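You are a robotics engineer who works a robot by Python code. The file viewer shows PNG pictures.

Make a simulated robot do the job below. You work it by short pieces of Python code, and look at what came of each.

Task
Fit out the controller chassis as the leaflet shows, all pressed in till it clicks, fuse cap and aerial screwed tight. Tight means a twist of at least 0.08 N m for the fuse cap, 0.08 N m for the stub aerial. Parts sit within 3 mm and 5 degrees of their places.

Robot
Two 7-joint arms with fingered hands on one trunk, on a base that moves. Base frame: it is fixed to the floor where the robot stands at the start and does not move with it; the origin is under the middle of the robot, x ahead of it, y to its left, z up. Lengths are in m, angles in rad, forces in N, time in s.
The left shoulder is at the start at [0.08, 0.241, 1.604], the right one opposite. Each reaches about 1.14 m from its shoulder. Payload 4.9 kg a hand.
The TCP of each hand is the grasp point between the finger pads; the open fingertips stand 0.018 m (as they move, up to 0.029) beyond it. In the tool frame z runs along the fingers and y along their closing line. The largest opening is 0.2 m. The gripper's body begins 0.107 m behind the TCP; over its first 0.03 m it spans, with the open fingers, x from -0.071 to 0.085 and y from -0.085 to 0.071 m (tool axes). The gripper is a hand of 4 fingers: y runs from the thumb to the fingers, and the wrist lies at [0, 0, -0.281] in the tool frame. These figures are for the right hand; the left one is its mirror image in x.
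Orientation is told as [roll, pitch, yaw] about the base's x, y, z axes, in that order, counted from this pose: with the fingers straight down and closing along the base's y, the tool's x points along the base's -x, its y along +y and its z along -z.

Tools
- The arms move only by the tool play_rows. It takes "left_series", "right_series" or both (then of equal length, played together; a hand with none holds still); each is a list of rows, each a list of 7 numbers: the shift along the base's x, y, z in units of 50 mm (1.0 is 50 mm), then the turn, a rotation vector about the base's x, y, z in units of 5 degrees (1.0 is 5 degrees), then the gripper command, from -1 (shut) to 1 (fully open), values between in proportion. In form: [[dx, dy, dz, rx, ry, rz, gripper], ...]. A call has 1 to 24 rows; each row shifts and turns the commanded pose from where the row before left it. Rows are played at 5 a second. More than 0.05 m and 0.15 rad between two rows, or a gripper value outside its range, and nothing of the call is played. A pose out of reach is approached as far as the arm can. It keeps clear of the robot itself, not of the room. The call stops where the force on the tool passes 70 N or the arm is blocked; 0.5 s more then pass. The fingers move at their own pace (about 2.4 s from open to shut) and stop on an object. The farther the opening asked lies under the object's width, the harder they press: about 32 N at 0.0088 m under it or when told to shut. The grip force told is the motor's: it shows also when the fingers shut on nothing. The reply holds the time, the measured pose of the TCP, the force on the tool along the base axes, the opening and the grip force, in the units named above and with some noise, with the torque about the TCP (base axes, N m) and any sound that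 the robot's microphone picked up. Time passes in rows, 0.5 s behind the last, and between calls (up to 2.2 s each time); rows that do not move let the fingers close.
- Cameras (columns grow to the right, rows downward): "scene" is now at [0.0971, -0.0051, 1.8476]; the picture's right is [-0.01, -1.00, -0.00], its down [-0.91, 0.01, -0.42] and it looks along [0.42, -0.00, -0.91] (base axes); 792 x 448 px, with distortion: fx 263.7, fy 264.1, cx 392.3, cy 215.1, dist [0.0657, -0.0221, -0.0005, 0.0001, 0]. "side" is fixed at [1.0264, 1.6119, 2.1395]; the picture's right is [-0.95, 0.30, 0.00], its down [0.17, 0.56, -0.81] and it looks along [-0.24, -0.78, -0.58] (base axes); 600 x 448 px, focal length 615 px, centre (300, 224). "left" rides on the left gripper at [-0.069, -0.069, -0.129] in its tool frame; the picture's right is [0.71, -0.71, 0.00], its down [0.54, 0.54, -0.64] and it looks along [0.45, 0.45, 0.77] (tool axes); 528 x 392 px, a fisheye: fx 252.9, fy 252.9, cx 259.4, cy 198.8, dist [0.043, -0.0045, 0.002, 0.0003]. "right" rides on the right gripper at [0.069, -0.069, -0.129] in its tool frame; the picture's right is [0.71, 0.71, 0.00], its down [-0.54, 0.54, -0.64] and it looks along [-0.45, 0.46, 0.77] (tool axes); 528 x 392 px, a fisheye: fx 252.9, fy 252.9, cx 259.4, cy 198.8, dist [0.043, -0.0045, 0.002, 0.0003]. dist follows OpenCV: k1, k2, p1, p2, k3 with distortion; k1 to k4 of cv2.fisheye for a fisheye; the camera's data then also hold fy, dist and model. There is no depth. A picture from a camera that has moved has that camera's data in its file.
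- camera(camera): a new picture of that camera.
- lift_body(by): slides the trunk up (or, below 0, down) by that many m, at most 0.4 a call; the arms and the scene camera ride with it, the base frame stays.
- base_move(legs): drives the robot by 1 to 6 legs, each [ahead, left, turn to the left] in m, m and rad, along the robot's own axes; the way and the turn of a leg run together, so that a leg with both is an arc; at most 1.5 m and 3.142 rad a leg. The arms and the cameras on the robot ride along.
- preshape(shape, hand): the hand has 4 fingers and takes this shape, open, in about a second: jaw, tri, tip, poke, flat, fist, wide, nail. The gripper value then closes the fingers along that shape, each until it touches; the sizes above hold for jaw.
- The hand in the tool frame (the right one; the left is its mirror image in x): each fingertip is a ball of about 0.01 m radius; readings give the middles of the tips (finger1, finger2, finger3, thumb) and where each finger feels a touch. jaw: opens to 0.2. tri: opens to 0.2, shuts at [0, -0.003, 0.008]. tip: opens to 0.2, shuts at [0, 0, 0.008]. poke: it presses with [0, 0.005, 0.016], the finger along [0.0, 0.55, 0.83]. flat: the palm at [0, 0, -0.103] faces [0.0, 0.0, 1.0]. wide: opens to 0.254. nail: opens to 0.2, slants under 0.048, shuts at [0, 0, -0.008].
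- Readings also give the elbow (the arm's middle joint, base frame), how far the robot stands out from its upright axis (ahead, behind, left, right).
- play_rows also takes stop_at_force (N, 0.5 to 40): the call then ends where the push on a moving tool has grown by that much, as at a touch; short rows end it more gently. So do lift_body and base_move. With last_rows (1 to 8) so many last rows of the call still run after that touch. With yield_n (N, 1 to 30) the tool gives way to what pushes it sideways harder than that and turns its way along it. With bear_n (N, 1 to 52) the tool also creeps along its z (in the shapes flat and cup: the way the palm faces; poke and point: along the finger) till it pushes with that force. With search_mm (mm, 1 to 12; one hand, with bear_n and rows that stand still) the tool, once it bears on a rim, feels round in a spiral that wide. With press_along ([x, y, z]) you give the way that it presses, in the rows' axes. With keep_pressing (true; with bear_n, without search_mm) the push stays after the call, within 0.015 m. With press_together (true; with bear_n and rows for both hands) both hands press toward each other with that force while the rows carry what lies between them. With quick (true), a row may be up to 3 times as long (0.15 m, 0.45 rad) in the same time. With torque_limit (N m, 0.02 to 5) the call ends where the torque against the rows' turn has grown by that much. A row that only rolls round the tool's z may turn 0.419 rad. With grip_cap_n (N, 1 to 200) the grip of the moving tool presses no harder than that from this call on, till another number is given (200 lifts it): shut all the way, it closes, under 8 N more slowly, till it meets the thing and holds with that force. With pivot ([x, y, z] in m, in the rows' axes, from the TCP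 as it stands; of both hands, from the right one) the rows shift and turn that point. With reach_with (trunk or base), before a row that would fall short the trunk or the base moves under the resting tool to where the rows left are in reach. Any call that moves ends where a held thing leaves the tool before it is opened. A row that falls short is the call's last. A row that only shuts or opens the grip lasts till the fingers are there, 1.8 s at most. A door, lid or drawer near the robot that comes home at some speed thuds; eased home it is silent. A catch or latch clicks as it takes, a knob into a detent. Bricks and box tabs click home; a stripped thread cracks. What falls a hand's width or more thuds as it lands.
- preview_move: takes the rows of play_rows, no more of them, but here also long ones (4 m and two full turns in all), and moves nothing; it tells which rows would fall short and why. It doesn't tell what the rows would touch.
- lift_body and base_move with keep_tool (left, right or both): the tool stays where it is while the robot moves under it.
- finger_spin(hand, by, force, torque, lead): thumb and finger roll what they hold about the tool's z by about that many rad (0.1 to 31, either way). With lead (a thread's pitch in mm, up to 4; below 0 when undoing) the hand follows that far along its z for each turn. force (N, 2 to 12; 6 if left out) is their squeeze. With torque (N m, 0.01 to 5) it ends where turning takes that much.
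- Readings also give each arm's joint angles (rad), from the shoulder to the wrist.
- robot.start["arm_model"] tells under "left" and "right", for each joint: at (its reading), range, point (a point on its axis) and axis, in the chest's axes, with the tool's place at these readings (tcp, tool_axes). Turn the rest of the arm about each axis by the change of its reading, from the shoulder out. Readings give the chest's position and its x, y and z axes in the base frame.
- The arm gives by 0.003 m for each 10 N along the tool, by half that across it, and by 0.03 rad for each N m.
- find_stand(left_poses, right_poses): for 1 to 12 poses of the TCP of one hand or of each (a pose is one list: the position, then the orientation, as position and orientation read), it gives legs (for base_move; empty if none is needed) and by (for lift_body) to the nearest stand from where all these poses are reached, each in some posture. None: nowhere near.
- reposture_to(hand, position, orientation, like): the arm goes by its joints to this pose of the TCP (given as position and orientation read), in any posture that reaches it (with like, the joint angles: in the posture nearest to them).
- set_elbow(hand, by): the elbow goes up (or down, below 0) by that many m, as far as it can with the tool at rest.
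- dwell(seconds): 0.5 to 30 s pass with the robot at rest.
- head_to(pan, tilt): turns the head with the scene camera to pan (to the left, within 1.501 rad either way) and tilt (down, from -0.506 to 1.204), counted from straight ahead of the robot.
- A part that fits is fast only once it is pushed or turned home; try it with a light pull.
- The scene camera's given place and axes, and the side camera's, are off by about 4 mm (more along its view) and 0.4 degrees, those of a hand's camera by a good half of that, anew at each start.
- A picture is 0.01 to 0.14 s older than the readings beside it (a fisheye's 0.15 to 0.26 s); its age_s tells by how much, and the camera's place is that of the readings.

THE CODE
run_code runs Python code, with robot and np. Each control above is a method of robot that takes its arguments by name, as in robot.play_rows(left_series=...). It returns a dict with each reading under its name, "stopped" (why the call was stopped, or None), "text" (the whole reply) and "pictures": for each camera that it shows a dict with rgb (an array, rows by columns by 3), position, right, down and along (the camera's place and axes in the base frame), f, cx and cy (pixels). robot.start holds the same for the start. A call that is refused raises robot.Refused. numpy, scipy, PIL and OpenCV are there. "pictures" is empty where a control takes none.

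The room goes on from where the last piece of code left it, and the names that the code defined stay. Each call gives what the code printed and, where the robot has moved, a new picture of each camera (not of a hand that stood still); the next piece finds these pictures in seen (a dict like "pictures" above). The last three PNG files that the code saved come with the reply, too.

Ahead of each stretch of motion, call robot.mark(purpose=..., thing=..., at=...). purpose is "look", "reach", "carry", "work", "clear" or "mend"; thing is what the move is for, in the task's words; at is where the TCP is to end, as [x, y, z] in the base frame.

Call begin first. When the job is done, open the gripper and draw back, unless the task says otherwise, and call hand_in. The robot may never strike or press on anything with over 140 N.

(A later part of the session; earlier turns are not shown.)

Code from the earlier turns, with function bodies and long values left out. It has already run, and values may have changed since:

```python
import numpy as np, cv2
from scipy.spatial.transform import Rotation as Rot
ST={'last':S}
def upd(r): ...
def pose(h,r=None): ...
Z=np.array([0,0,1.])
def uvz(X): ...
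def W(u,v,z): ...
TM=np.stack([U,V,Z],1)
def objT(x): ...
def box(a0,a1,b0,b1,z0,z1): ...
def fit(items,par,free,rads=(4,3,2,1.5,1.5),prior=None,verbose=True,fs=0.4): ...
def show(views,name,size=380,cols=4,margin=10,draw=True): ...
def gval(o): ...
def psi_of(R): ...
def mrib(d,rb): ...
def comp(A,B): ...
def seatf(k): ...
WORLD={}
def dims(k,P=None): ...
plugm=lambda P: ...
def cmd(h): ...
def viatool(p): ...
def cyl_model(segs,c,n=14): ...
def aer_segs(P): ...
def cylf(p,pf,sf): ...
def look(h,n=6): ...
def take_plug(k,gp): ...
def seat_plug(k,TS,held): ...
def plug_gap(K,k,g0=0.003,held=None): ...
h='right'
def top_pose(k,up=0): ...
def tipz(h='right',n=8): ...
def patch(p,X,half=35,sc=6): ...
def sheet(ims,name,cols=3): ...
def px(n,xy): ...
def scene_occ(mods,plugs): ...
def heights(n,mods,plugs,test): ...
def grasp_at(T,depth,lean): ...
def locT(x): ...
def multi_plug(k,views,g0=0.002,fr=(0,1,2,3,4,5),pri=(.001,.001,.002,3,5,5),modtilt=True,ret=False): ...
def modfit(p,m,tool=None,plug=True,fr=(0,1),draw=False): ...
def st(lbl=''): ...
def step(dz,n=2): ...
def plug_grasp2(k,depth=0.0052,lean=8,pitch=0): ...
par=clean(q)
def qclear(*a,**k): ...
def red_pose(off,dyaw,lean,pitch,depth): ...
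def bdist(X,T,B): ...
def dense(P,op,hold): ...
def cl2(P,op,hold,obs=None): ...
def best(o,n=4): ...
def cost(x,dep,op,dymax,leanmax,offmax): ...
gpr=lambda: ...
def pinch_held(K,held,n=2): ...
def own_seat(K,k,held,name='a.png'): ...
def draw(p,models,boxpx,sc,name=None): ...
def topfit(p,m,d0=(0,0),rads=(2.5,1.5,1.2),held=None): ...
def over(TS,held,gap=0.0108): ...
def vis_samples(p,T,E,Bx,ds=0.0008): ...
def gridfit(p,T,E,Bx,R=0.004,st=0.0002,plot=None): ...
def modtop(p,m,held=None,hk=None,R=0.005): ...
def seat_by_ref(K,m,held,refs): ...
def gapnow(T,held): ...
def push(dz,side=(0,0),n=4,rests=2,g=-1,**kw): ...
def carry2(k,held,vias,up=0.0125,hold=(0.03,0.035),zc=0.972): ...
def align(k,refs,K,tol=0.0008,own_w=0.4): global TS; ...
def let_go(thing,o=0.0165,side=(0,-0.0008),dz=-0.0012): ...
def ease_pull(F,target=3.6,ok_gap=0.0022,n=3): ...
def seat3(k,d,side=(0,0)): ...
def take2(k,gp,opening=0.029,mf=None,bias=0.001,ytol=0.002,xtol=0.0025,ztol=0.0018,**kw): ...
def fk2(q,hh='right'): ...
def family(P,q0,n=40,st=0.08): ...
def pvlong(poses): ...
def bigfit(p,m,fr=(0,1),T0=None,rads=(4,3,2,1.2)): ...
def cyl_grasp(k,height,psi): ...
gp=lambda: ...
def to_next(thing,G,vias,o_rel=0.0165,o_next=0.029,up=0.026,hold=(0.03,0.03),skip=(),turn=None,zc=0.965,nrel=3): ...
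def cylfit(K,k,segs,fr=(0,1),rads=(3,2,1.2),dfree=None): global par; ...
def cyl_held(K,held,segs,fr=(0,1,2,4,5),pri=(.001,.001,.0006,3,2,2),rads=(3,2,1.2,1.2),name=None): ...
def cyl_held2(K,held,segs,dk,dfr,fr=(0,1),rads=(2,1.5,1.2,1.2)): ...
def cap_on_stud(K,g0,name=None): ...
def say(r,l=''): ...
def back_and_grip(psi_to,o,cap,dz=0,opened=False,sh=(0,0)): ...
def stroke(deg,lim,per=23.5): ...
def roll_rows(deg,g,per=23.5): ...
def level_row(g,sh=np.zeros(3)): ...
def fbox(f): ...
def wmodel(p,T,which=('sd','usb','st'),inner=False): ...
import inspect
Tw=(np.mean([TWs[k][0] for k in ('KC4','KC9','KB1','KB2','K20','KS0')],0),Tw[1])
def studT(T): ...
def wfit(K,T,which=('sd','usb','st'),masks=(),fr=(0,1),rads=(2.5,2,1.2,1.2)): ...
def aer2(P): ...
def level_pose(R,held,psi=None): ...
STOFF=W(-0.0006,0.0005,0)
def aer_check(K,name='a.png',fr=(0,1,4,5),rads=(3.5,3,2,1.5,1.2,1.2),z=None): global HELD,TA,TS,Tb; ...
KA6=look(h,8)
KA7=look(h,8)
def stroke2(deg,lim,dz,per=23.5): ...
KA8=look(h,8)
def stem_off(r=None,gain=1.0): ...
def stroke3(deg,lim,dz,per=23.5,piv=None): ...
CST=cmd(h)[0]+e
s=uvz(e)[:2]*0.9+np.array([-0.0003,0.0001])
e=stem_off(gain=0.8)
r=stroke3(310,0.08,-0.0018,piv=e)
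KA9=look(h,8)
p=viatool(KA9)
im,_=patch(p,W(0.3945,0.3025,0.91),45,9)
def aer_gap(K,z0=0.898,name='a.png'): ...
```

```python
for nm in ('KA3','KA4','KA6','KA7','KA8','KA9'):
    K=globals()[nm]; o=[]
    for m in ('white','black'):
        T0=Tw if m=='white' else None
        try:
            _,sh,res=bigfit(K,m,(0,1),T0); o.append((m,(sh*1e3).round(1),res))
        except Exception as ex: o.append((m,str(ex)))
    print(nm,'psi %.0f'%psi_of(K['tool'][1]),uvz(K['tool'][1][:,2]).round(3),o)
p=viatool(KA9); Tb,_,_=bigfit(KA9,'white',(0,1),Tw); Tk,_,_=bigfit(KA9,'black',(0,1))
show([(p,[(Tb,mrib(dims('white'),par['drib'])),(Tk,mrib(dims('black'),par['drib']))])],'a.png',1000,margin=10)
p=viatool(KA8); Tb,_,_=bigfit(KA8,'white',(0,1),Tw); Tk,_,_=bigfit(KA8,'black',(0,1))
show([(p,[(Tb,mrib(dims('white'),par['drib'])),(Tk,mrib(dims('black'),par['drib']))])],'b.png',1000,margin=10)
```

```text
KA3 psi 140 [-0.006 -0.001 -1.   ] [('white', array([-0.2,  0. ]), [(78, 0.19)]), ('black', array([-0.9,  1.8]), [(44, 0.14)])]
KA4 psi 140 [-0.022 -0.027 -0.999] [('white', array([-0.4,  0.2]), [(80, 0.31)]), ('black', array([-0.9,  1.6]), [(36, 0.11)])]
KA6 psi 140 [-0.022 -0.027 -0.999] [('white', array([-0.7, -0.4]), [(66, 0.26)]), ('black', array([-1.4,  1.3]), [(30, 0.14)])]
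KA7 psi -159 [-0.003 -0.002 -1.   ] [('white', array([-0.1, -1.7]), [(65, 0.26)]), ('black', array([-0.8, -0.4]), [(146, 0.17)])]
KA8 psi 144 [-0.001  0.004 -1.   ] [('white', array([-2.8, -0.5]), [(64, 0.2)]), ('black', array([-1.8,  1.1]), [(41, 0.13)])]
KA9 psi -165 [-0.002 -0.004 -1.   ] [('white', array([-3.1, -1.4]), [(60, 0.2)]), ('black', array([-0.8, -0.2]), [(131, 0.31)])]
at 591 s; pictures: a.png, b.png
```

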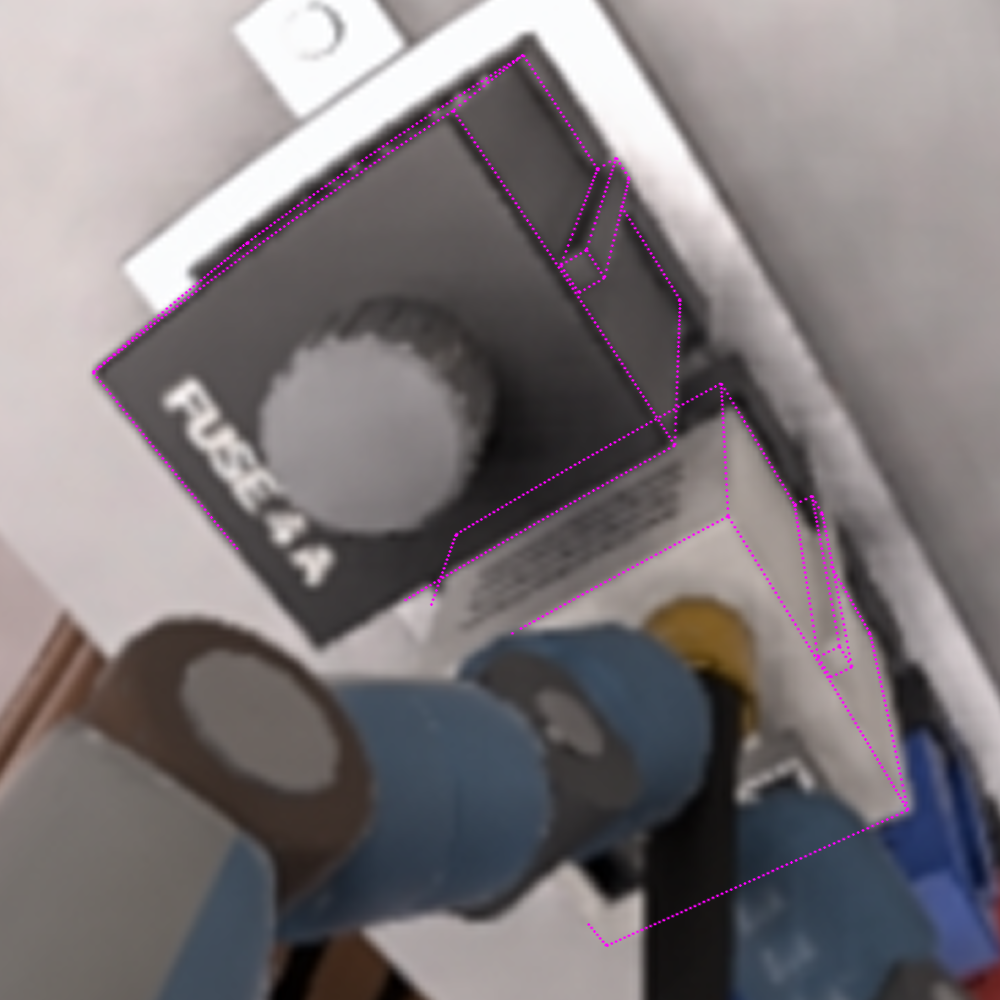

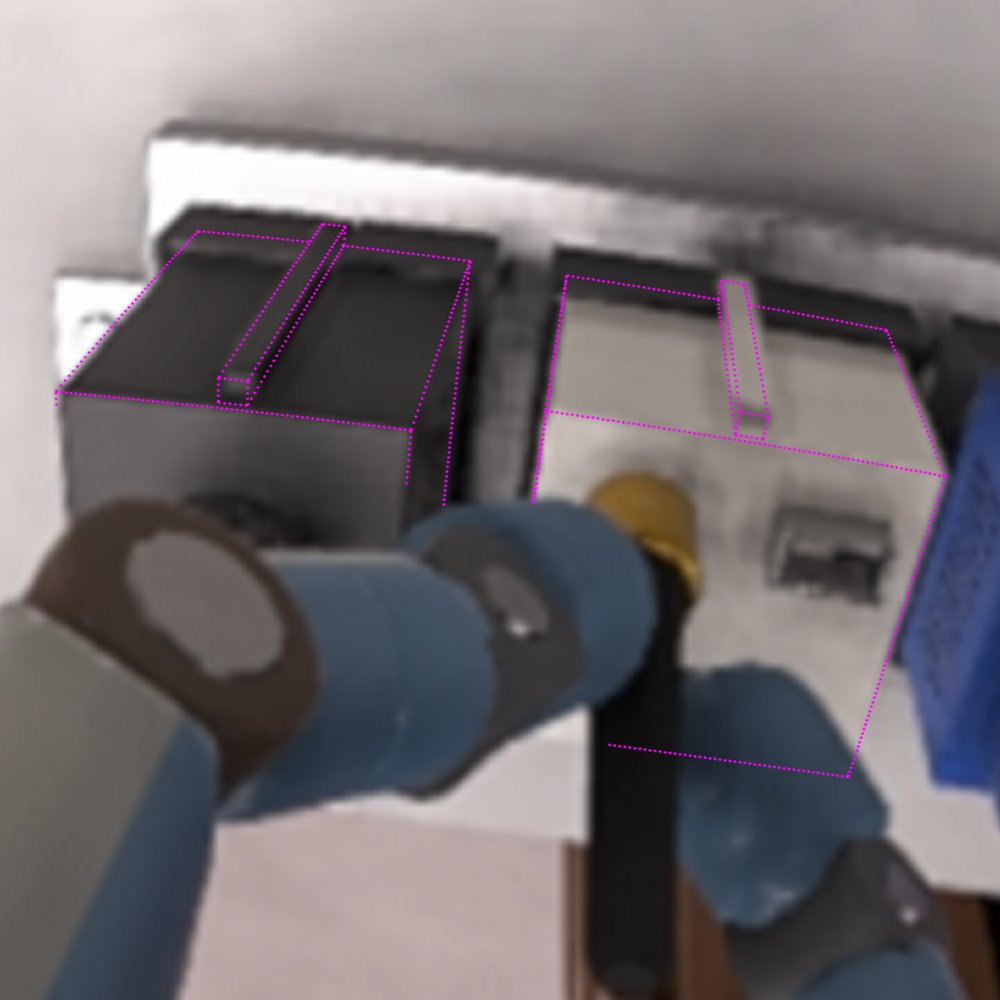

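```python
d=(145-psi_of(pose(h)[1]))%360
rows=[[*map(float,W(0.0008,-0.0005,0)/0.05),0,0,0,gval(0.024)],[0,0,0,0,0,0,gval(0.024)]]+roll_rows(-d,gval(0.024))
r=robot.play_rows(right_series=rows); upd(r); say(r,'back')
KA10=look(h,10)
def wb(K):
    Tb,sw,rw=bigfit(K,'white',(0,1),Tw); Tk,sk,rk=bigfit(K,'black',(0,1)); print('white',(sw*1e3).round(1),'black',(sk*1e3).round(1),'diff',((sw-sk)*1e3).round(1),rw,rk); return Tb,Tk
Tb,Tk=wb(KA10); p=viatool(KA10)
x0=np.array([*uvz(studT(Tb)[0]+STOFF)[:2],0.898,0,0,0]); pf=lambda P:objT(P['h'])
qq=fit([(p,pf,cylf(p,pf,aer_segs))],dict(par,h=x0),{'h':[0,1,4,5]},rads=(5,4,3,2,1.5,1.2),verbose=False); print(x0,qq['h'],qq['_res'],uvz(pf(qq)[1][:,2]))
show([(p,[(Tb,mrib(dims('white'),par['drib'])),(Tk,mrib(dims('black'),par['drib'])),(pf(qq),cylf(p,pf,aer_segs)(qq))])],'b.png',1000,margin=10)
```

```text
back t 595.6 [0.3948 0.3009 0.9484] psi 145.7 F [ 0.  -0.4  0.4] T [-0.04, -0.02, -0.01] open 0.0245 grip 0.1 None None None
white [-2.3  0.7] black [-0.9 -2.3] diff [-1.4  2.9] [(62, 0.31)] [(39, 0.1)]
[0.3926 0.3037 0.898  0.     0.     0.    ] [ 0.3917  0.297   0.898   0.     -5.6901  2.7162] [(49, 0.49)] [0.0473 0.0991 0.994 ]
at 596 s; pictures: scene, right, side, b.png
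```

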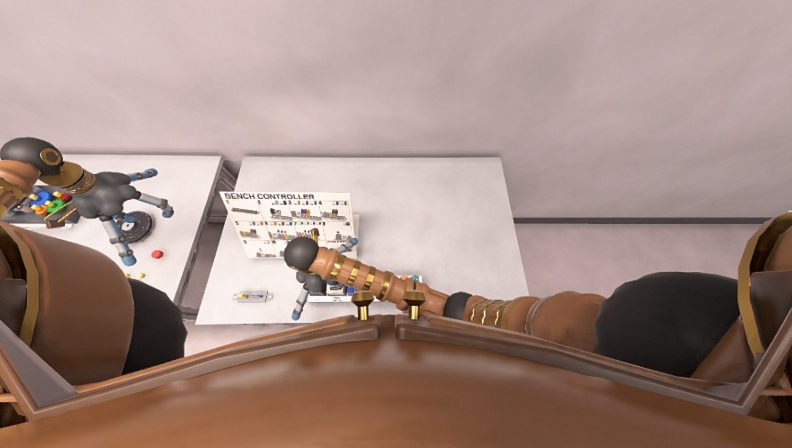

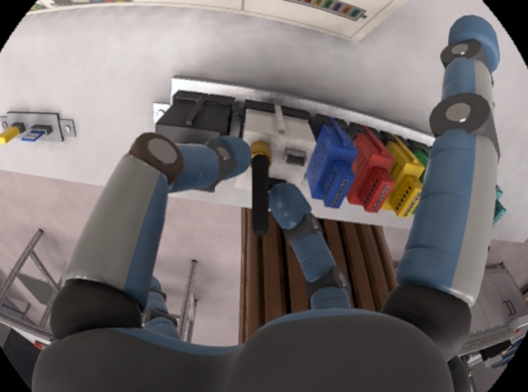

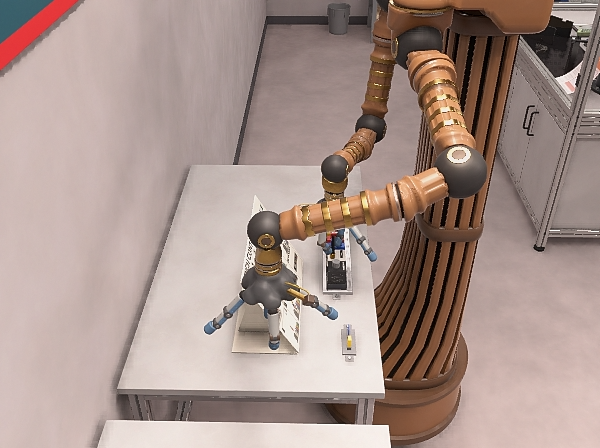

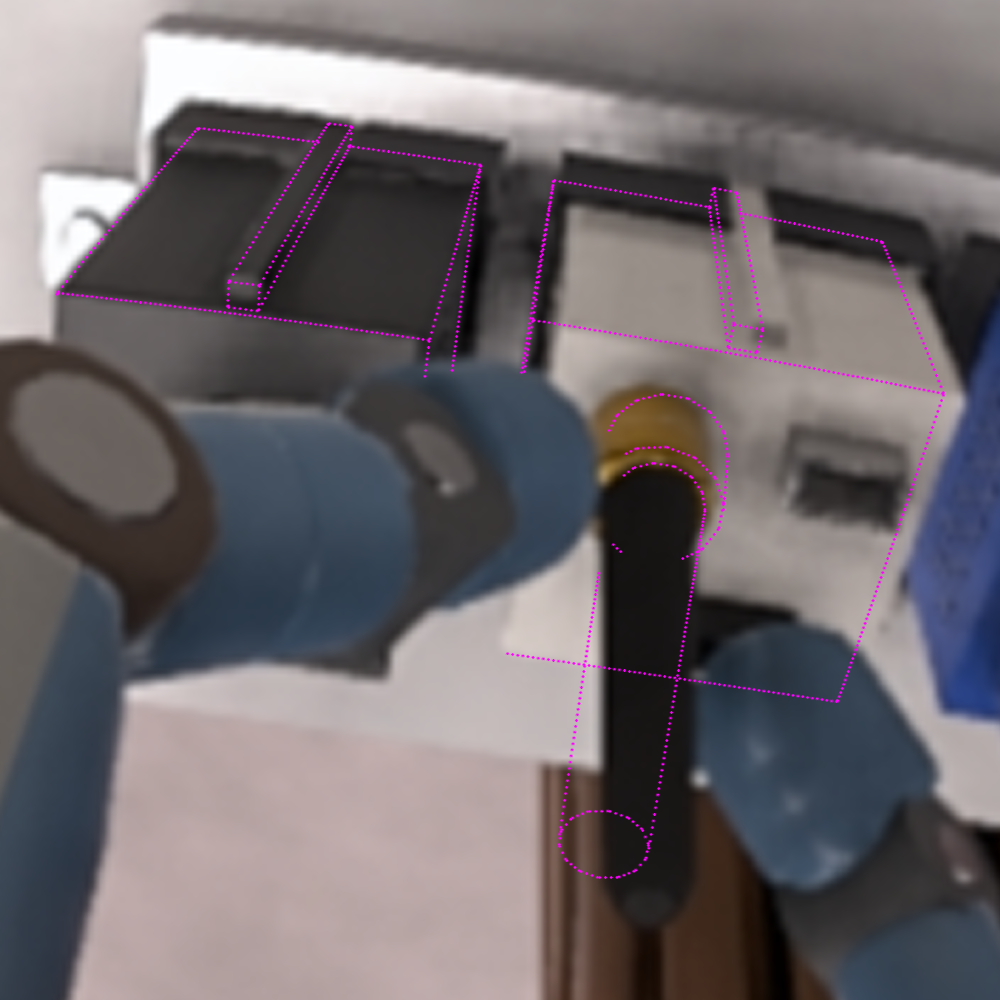

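```python
KA10=look(h,10); say(ST['last']); print(ST['last']['right_orientation'], KA10['sdpos'], KA10['position']-viatool(KA10)['position'])
def bestfit(K,m,T0,grid=(-3,0,3)):
    out=[]
    for du in grid:
        for dv in grid:
            try:
                T,s,res=bigfit(K,m,(0,1),(T0[0]+W(du*1e-3,dv*1e-3,0),T0[1]),rads=(2.5,2,1.5,1.2)); out.append((res[0][0]/(0.1+res[0][1]),T,res))
            except Exception: pass
    out.sort(key=lambda t:-t[0]); T=out[0][1]; print(m,(uvz(T[0]-T0[0])*1e3).round(1),out[0][2],[(uvz(t[1][0]-T0[0])[:2]*1e3).round(1).tolist() for t in out[1:4]]); return T
Tb=bestfit(KA10,'white',Tw); Tk=bestfit(KA10,'black',seatf('black')(par)); p=viatool(KA10)
x0=np.array([*uvz(studT(Tb)[0]+STOFF)[:2],0.900,0,0,0]); pf=lambda P:objT(P['h'])
qq=fit([(p,pf,cylf(p,pf,aer_segs))],dict(par,h=x0),{'h':[0,1,2]},rads=(4,3,2,1.5,1.2),verbose=False); print(x0,qq['h'],qq['_res'],uvz(pf(qq)[1][:,2]))
show([(p,[(Tb,mrib(dims('white'),par['drib'])),(Tk,mrib(dims('black'),par['drib'])),(pf(qq),cylf(p,pf,aer_segs)(qq))])],'b.png',1000,margin=10)
```

```text
t 595.6 [0.3948 0.3009 0.9484] psi 145.7 F [ 0.  -0.4  0.4] T [-0.04, -0.02, -0.01] open 0.0245 grip 0.1 None None None
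[0.003, 0.003, 2.217] [0. 0. 0.] [-0.0004 -0.0009  0.0003]
white [-2.2 -2.5  0. ] [(76, 0.3)] [[-2.3, -2.5], [3.0, -2.4], [-2.3, 0.7]]
black [-0.9 -2.3  0. ] [(38, 0.08)] [[-0.9, -0.7], [-0.9, -0.7], [-0.9, -2.3]]
[0.3927 0.3005 0.9    0.     0.     0.    ] [0.3952 0.3007 0.902  0.     0.     0.    ] [(88, 0.36)] [0. 0. 1.]
at 596 s; pictures: b.png
```

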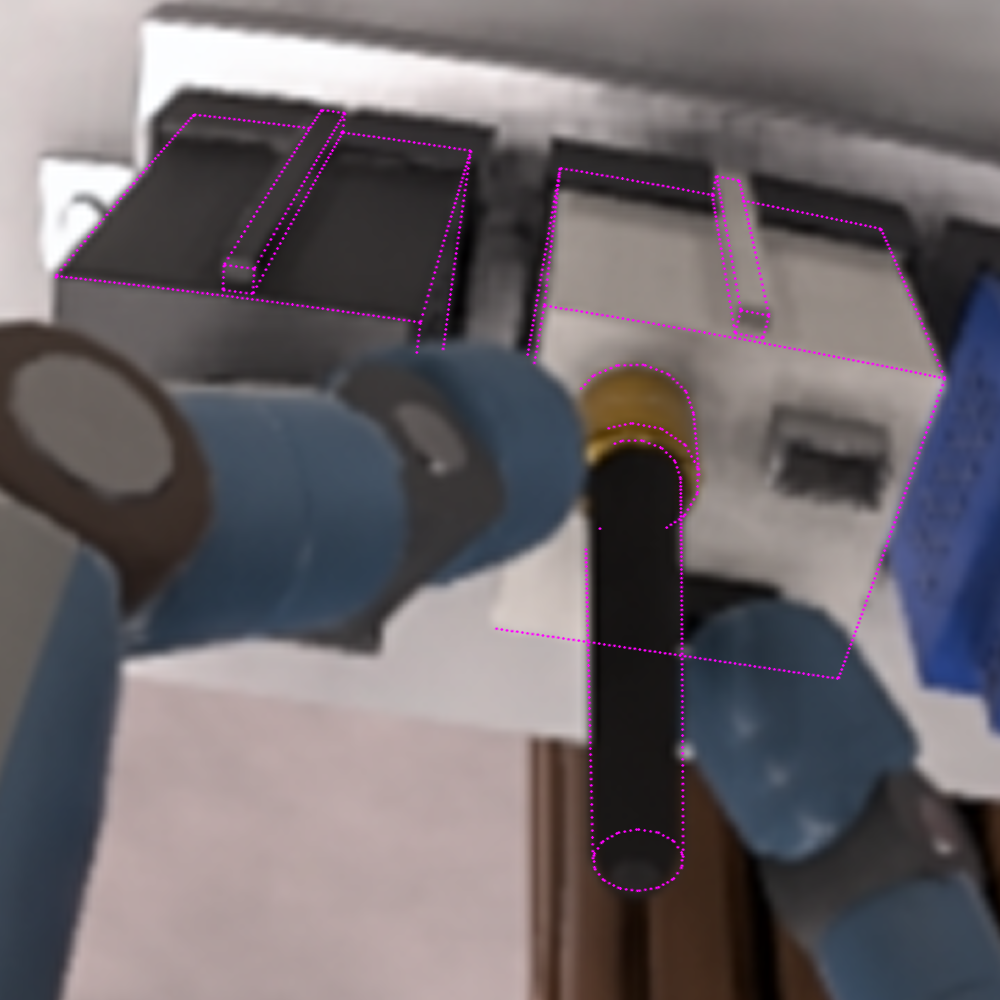

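```python
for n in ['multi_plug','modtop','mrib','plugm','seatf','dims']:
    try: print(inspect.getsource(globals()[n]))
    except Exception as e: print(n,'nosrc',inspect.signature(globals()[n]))
print([k for k in par]); print({k:uvz(v[0][0]).round(4) for k,v in WORLD.items()})
```

```text
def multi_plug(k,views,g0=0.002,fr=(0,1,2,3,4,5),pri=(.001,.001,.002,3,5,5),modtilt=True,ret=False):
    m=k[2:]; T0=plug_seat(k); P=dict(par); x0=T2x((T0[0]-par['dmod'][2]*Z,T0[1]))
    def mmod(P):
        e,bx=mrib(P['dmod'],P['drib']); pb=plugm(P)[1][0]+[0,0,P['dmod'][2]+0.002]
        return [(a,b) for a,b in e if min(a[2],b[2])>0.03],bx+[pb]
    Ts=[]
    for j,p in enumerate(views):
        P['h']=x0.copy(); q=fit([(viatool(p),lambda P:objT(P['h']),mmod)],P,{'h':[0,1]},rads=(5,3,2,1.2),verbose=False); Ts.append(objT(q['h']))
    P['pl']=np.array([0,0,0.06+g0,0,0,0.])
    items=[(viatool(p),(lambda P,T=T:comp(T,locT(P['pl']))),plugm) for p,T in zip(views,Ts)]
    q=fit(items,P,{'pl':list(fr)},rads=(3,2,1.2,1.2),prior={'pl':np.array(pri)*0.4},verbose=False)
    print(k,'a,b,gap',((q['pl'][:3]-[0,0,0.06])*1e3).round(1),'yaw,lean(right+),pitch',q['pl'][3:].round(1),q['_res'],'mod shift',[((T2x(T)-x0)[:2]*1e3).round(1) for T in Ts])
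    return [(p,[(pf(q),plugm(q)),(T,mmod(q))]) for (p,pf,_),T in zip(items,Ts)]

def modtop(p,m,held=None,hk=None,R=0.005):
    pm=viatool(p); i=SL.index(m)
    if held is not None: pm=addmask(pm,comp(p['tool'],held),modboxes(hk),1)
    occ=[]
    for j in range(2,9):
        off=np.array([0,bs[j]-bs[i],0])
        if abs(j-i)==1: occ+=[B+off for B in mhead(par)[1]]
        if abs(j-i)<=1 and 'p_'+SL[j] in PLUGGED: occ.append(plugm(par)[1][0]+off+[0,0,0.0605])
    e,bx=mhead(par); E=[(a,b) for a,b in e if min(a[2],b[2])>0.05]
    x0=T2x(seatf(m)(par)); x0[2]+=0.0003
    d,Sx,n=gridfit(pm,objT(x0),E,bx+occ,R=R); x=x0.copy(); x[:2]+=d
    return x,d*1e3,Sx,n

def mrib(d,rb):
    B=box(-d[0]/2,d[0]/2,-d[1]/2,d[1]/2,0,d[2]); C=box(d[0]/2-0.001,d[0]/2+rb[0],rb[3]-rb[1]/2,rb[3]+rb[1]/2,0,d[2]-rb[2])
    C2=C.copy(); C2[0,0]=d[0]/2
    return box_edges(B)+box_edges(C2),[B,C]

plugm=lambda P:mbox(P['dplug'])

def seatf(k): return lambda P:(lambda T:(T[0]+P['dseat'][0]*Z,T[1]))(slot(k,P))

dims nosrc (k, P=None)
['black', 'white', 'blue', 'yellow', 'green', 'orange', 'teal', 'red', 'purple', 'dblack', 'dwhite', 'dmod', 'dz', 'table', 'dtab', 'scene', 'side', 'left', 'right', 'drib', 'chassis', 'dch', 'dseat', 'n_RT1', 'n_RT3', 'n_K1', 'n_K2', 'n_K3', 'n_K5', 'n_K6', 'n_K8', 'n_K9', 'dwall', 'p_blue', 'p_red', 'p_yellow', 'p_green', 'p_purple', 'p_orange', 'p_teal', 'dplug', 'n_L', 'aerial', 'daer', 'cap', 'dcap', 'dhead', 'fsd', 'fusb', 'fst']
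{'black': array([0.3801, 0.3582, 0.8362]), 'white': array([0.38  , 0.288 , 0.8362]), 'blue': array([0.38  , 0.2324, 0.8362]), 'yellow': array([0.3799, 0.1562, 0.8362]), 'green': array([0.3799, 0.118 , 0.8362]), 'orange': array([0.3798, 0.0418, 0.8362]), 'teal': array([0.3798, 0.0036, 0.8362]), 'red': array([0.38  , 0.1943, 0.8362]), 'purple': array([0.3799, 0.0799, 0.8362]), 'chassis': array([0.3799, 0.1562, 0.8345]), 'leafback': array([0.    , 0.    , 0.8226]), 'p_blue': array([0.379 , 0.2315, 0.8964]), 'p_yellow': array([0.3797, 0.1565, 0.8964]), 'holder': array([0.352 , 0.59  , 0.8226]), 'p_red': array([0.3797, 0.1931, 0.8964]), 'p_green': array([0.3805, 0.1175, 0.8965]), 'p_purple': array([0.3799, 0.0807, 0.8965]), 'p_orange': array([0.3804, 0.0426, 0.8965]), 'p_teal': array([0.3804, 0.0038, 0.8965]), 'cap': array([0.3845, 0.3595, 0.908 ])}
at 596 s; pictures: none, as the robot has not moved
```

```python
C0=W(0.394,0.302,0.90)
def gT(g):
    R=TM@Rot.from_rotvec(np.radians([g[4],g[5],g[3]])).as_matrix()@TM.T
    return (C0+W(*g[:3])-R@C0,R)
def topm(m):
    d=dims(m)
    def mf(P):
        e,bx=mrib(d,par['drib']); return [(a,b) for a,b in e if min(a[2],b[2])>0.03],bx
    return mf
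def topplug(P):
    e,bx=plugm(par); return [(a,b) for a,b in e if min(a[2],b[2])>0.01],bx
def joint(K,g0,w0=(0,0),name=None,plugs=('p_blue','p_red','p_yellow'),fg=(0,1,2,3)):
    p=viatool(K); P=dict(par,g=np.array(g0,float),w=np.array([w0[0],w0[1],0.]))
    items=[(p,lambda P:comp(gT(P['g']),seatf('black')(par)),topm('black')),(p,lambda P:comp(gT(P['g']),(Tw[0]+W(*P['w']),Tw[1])),topm('white'))]
    for k in plugs: items.append((p,(lambda k:lambda P:comp(gT(P['g']),WORLD[k][0]))(k),topplug))
    qq=fit(items,P,{'g':list(fg),'w':[0,1]},rads=(3,2.5,2,1.5,1.2,1.2),verbose=False)
    print('g',(qq['g'][:3]*1e3).round(1),qq['g'][3:].round(2),'white extra',(qq['w']*1e3).round(1),qq['_res'])
    if name: show([(p,[(pf(qq),mf(qq)) for _,pf,mf in items])],name,1200,margin=10)
    return qq
for nm,g0,w0 in (('KA3',(0,0,0,0,0,0),(0,0)),('KA4',(0,0,0,0,0,0),(0,0)),('KA6',(-.001,0,0,0,0,0),(0,0)),('KA8',(-.002,0,0,-1,0,0),(0,0)),('KA10',(-.002,-.002,0,-1,0,0),(0,0))):
    print(nm,end=' '); qq=joint(globals()[nm],g0,w0,name={'KA6':'a.png','KA10':'b.png'}.get(nm))
```

```text
KA3 g [-0.   1.6  0.9] [0.55 0.   0.  ] white extra [ 0.1 -1.5  0. ] [(44, 0.13), (77, 0.29), (33, 0.91), (43, 0.25), (6, 1.03)]
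KA4 g [-0.1  1.4  0.6] [0.5 0.  0. ] white extra [ 0.1 -1.   0. ] [(37, 0.16), (85, 0.38), (37, 0.83), (45, 0.26)]
KA6 g [-0.1  0.9  1.7] [0.51 0.   0.  ] white extra [ 0.3 -1.   0. ] [(29, 0.15), (68, 0.39), (32, 0.73), (45, 0.24)]
KA8 g [-0.7  0.8  1.4] [0.51 0.   0.  ] white extra [-1.5 -1.   0. ] [(42, 0.11), (67, 0.27), (42, 0.97), (45, 0.2)]
KA10 g [ 0.1 -0.9  1.5] [0.31 0.   0.  ] white extra [-1.7 -1.1  0. ] [(38, 0.09), (76, 0.36), (41, 0.91), (44, 0.1), (21, 0.65)]
at 596 s; pictures: a.png, b.png
```

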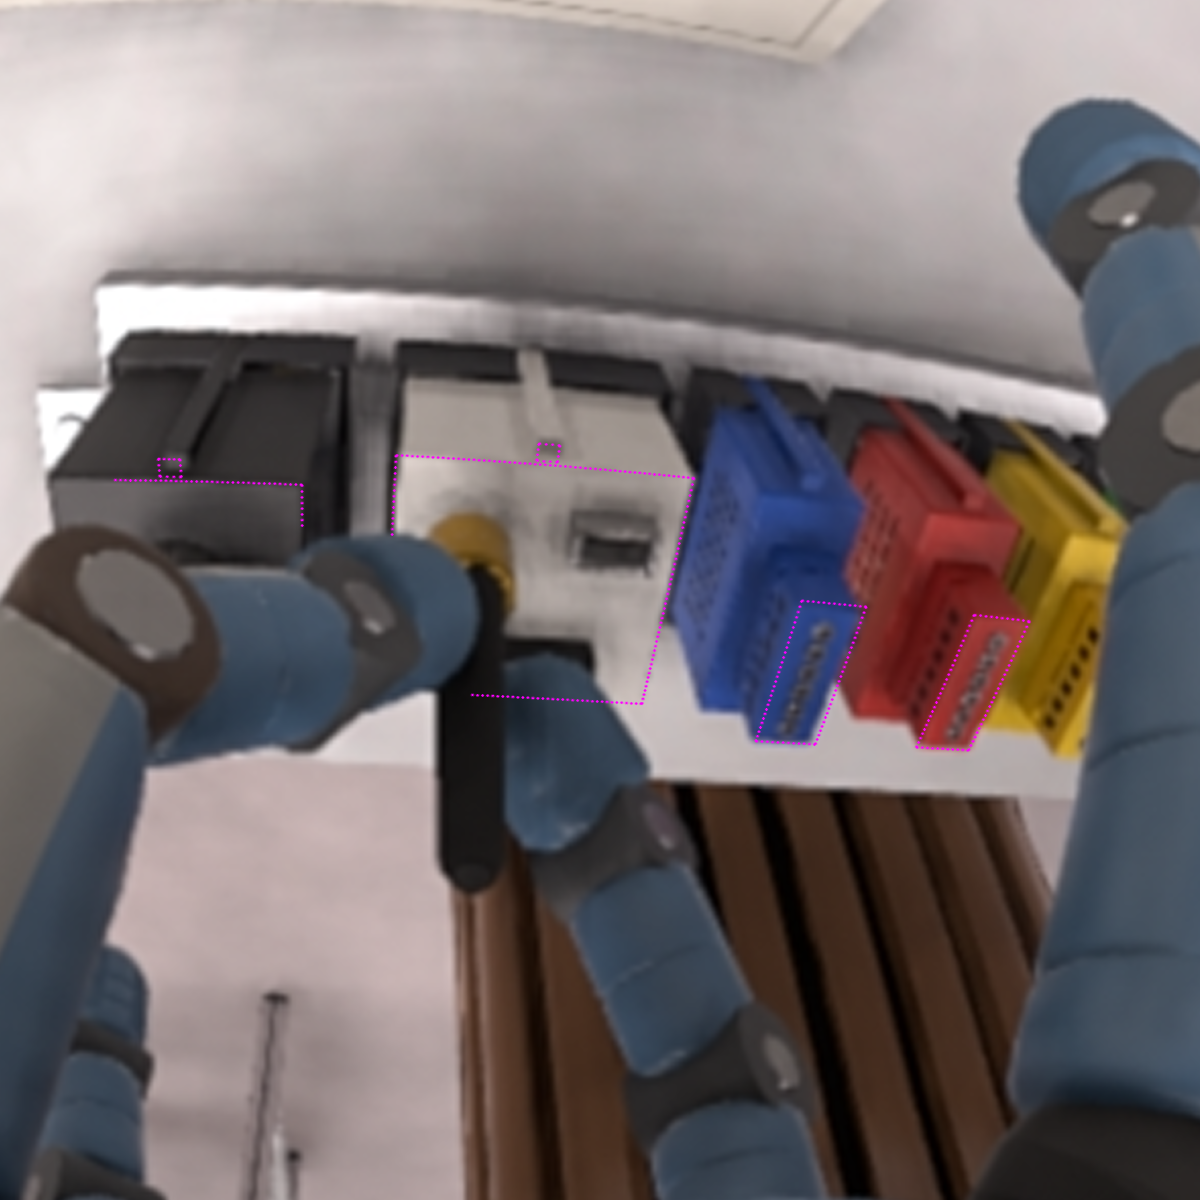

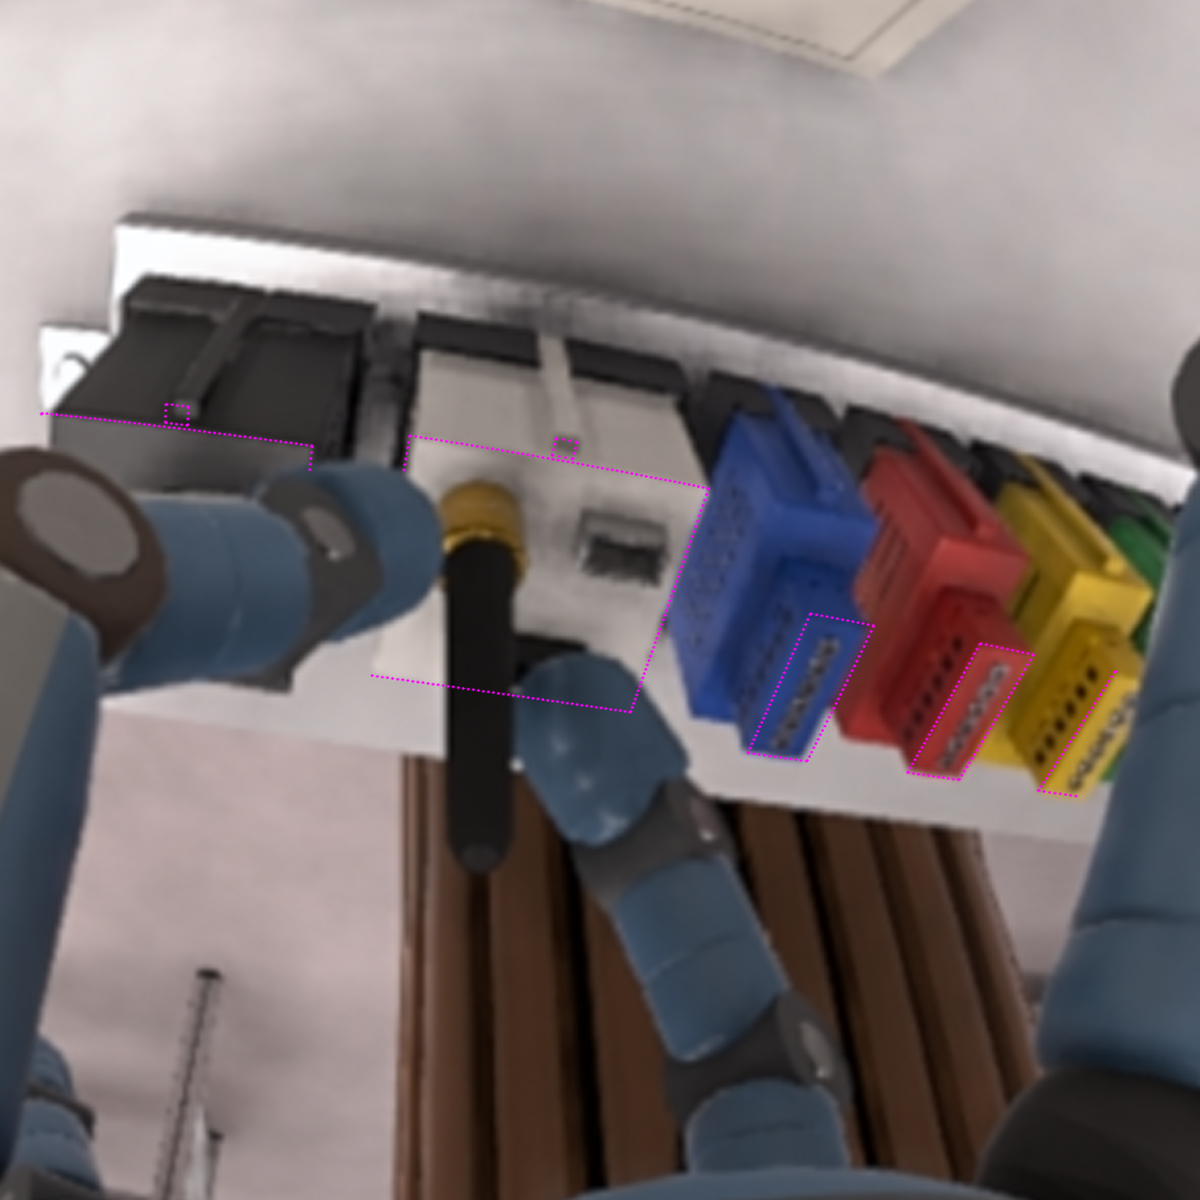

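```python
s=W(-0.0010,0.0002,0)/0.05
r=robot.play_rows(right_series=[[*map(float,s),0,0,0,gval(0.021)],[0,0,0,0,0,0,-1],[0,0,0,0,0,0,-1]],grip_cap_n=16); upd(r); say(r,'grip'); print(r['right_fingertips'],r.get('right_mean force'))
e=stem_off(gain=0.6); print('off',uvz(e)); assert np.linalg.norm(e)<0.002
r=stroke3(310,0.08,-0.0015,piv=e)
```

```text
grip t 597.6 [0.3929 0.3022 0.948 ] psi 145.4 F [-1.1 -0.6  0.8] T [-0.01, 0.04, 0.05] open 0.0089 grip 16.6 None None [None, [-0.0001, 0.0065, 0.0086], None, [0.0, -0.0044, 0.0077]]
[[0.13, 0.0001, -0.0002], [0.0009, 0.0128, 0.0083], [-0.1261, -0.0003, 0.0007], [0.0005, -0.0128, 0.007]] [-0.88, -0.71, 0.05]
off [-0.0002 -0.0002  0.    ]
turn t 601.1 [0.3936 0.3021 0.9472] psi -164.8 F [-0.  -3.3  1.2] T [-0.08, 0.01, 0.03] open 0.009 grip 15.9 None None [None, [-0.0002, 0.0058, 0.008], None, [-0.0005, -0.0054, 0.006]]
   mean [-0.64, -3.31, 1.54] cmd [0.3928 0.3029 0.946 ]
at 601 s; pictures: scene, right, side
```

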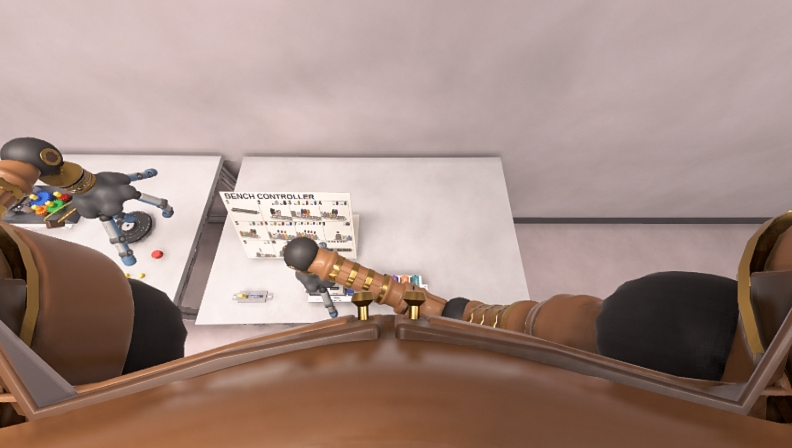

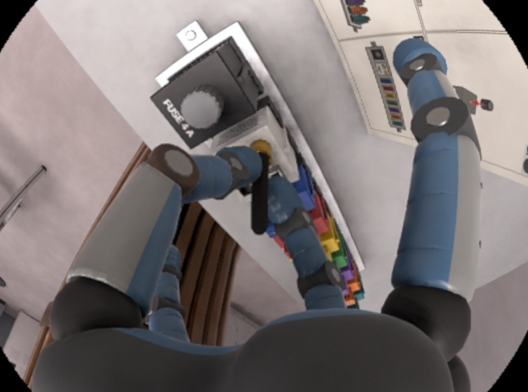

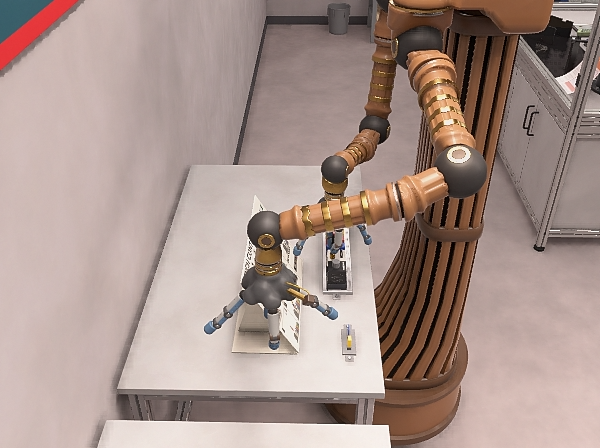

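```python
KA11=look(h,10)
def nutgap(K,z0=0.002,name=None):
    p=viatool(K); Tb=bestfit(K,'white',Tw,grid=(-2,0)); S=studT(Tb)[0]+STOFF
    az=uvz(p['position']-S); az=az[:2]/np.linalg.norm(az[:2]); lat=W(-az[1],az[0],0)
    pf=lambda P:(S+P['n'][0]*Z+P['n'][1]*lat,TM); sf=lambda P:aer_segs(P)[:1]
    def mf(P):
        o,R=pf(P); e,bx=cyl_model(sf(P),R.T@(p['position']-o)); return e,[box(-.005,.005,-.005,.005,0.0168,.084)]
    qq=fit([(p,pf,mf)],dict(par,n=np.array([z0,0.])),{'n':[0,1]},rads=(3,2.5,2,1.5,1.2),verbose=False); print('   gap, side',(qq['n']*1e3).round(1),qq['_res'])
    return (p,[(pf(qq),mf(qq)),(Tb,topm('white')(par))])
vs=[nutgap(K,z) for K,z in ((KA6,0.008),(KA7,0.006),(KA8,0.005),(KA9,0.003),(KA10,0.003),(KA11,0.002))]
show(vs,'a.png',500,cols=3,margin=5)
```

```text
white [-0.8 -0.4  0. ] [(64, 0.23)] [[-0.7, -0.4], [-0.7, -0.4], [-0.7, -0.4]]
   gap, side [10.4  0.5] [(19, 0.23)]
white [-2.5 -1.7  0. ] [(67, 0.15)] [[-2.5, -1.7], [-0.2, -1.7], [-0.2, -1.7]]
   gap, side [ 3.3 -0.7] [(20, 0.19)]
white [-2.8 -0.5  0. ] [(65, 0.22)] [[-2.8, -0.5], [-1.3, -0.5], [-1.2, -0.5]]
   gap, side [7.3 0.3] [(12, 0.41)]
white [-3.1 -1.4  0. ] [(60, 0.2)] [[-3.1, -1.4], [-1.1, -1.4], [-1.0, -1.4]]
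   gap, side [ 1.8 -0.6] [(17, 0.18)]
white [-2.3 -2.5  0. ] [(75, 0.28)] [[-2.3, -2.5], [-2.3, 0.7], [-2.3, 0.6]]
   gap, side [ 1.6 -0.8] [(19, 0.18)]
white [-2.  -1.9  0. ] [(64, 0.12)] [[-2.0, -1.9], [-2.0, -1.9], [-2.0, -1.9]]
   gap, side [ 1.4 -0.3] [(18, 0.42)]
at 601 s; pictures: a.png
```

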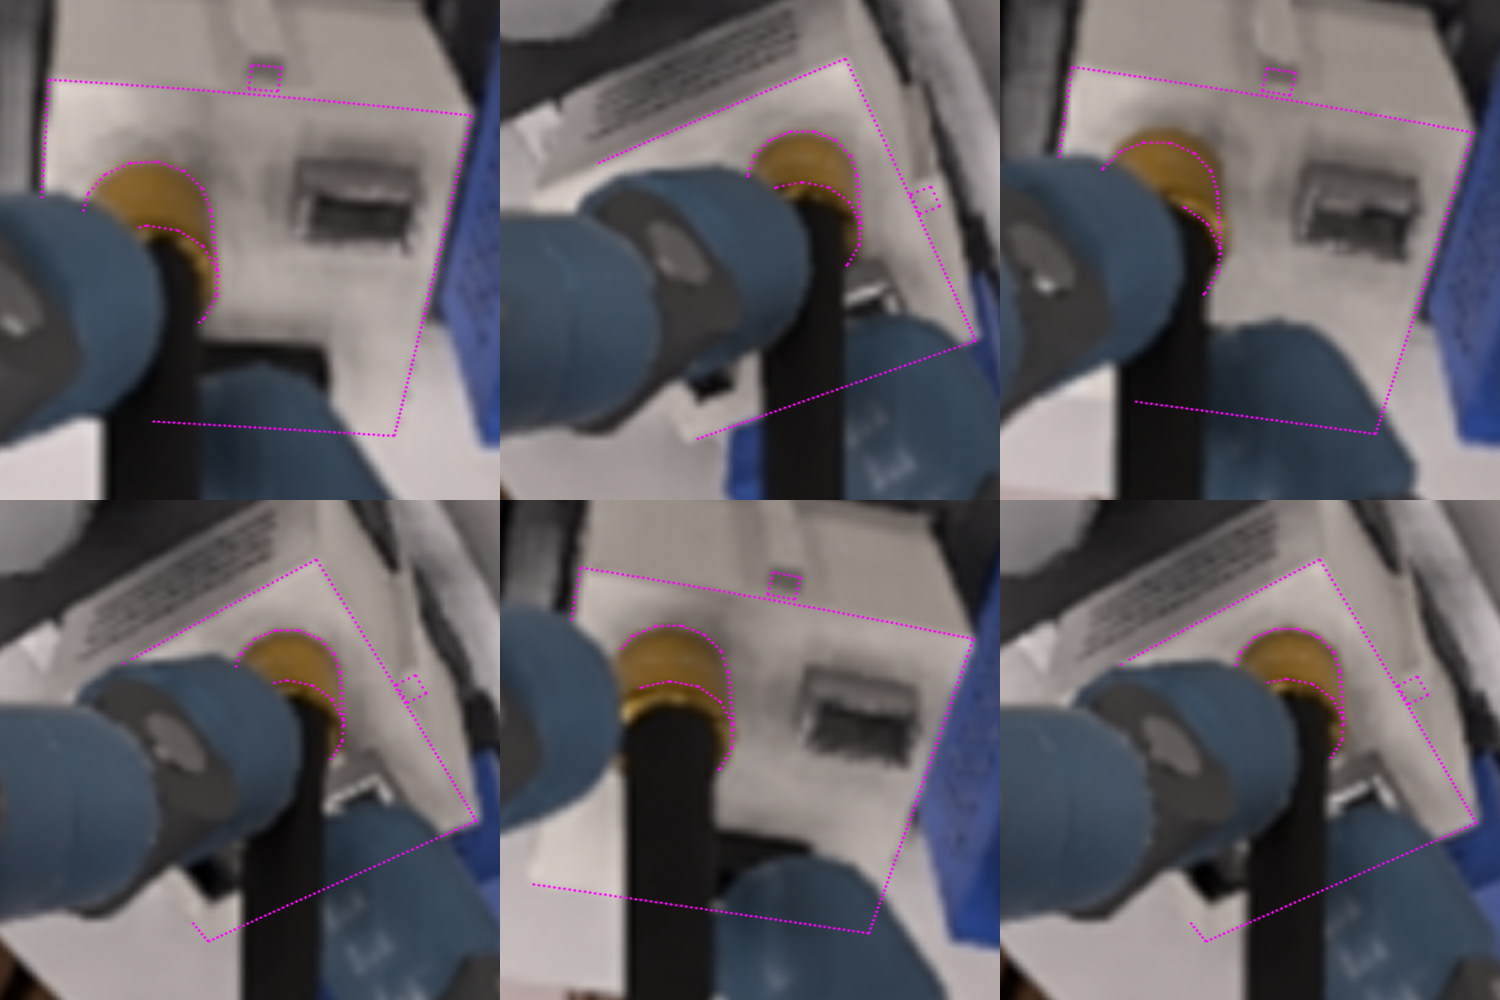

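```python
r=back_and_grip(145,0.022,16,dz=0.0008,sh=(0.0001,-0.0008)); print(r['right_fingertips'], r.get('right_mean force'))
e=stem_off(gain=0.6); print('off',uvz(e)); assert np.linalg.norm(e)<0.002
r=stroke3(310,0.08,-0.0008,piv=e)
```

```text
back t 607.4 [0.3941 0.3028 0.9475] psi 145.0 F [0.9 2.5 0.7] T [0.04, 0.01, 0.02] open 0.0087 grip 16.0 None None [None, [0.0, 0.007, 0.0068], None, [-0.0005, -0.0048, 0.008]]
[[0.1306, -0.0008, -0.0009], [-0.0001, 0.0133, 0.0074], [-0.128, 0.0004, -0.0002], [-0.0002, -0.0122, 0.0078]] [1.09, 1.46, 0.24]
off [-0.0004 -0.0003  0.    ]
turn t 610.9 [0.3945 0.304  0.9452] psi -165.1 F [5.2 6.7 0. ] T [0.06, 0.04, 0.1] open 0.0077 grip 16.0 None None [None, [0.0022, 0.0041, 0.0009], None, [0.0, 0.0002, 0.0036]]
   mean [7.01, 5.62, 0.07] cmd [0.3923 0.3021 0.945 ]
at 611 s; pictures: scene, side
```

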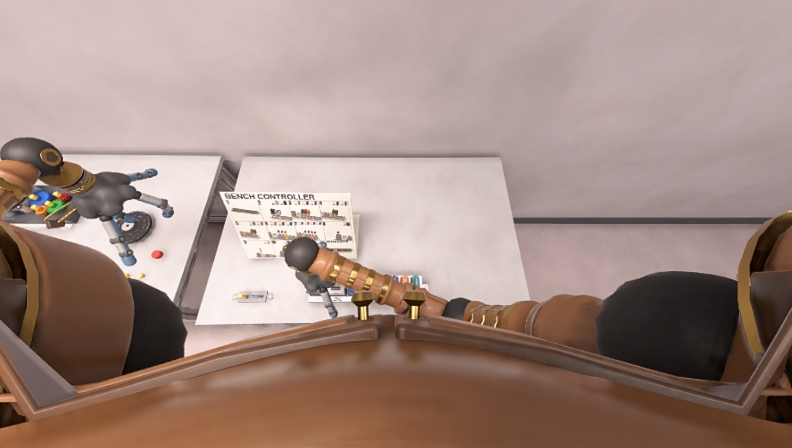

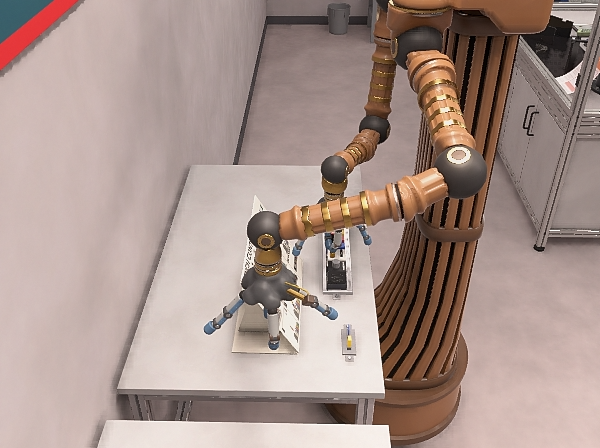

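```python
print(ST['last']['text'][ST['last']['text'].find('right_position'):][:700])
KA12=look(h,10); ims=[patch(viatool(K),W(0.394,0.302,0.92),75,5)[0] for K in (KA11,KA12)]; sheet(ims,'b.png',2)
v=nutgap(KA12,0.001); show([v],'a.png',700,margin=15); wb(KA11); wb(KA12)
```

```text
right_position: [0.4712, 0.1615, 0.9452]
right_orientation: [-0.004, 0.002, 3.076]
right_contact_force: [7.1, 4.7, 0.0]
right_mean force: [7.01, 5.62, 0.07]
right_torque: [0.06, 0.04, 0.1]
right_opening: 0.0077
right_finger_force: 16.0
right_shape: tip
right_fingertips: [[0.1167, 0.0, 0.006], [0.0092, 0.0018, 0.001], [-0.1156, 0.0, 0.006], [0.0006, -0.0064, 0.0041]]
right_touch: [-, [0.0022, 0.0041, 0.0009], -, [0.0, 0.0002, 0.0036]]
right_joint angles: [-0.925, 0.099, -0.265, 1.73, 0.028, -1.817, 2.515]
right_elbow: [0.2011, -0.158, 1.1635]
right joints allow a turn about the tool's z of: [0.524, -5.585]
trunk travel left (down, up): [-0.623, 0.217]
robot x, y, heading: [0.1442, 0.0359, -0.
white [-3.1 -0.7  0. ] [(54, 0.17)] [[-3.1, -0.7], [-1.5, -0.7], [2.3, -0.7]]
   gap, side [ 1.7 -0.7] [(16, 0.41)]
white [-2.  -1.9] black [-0.4 -1. ] diff [-1.6 -0.9] [(64, 0.11)] [(133, 0.48)]
white [-3.1 -0.7] black [ 0.3 -0.3] diff [-3.4 -0.4] [(55, 0.2)] [(128, 0.25)]
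at 611 s; pictures: b.png, a.png
```

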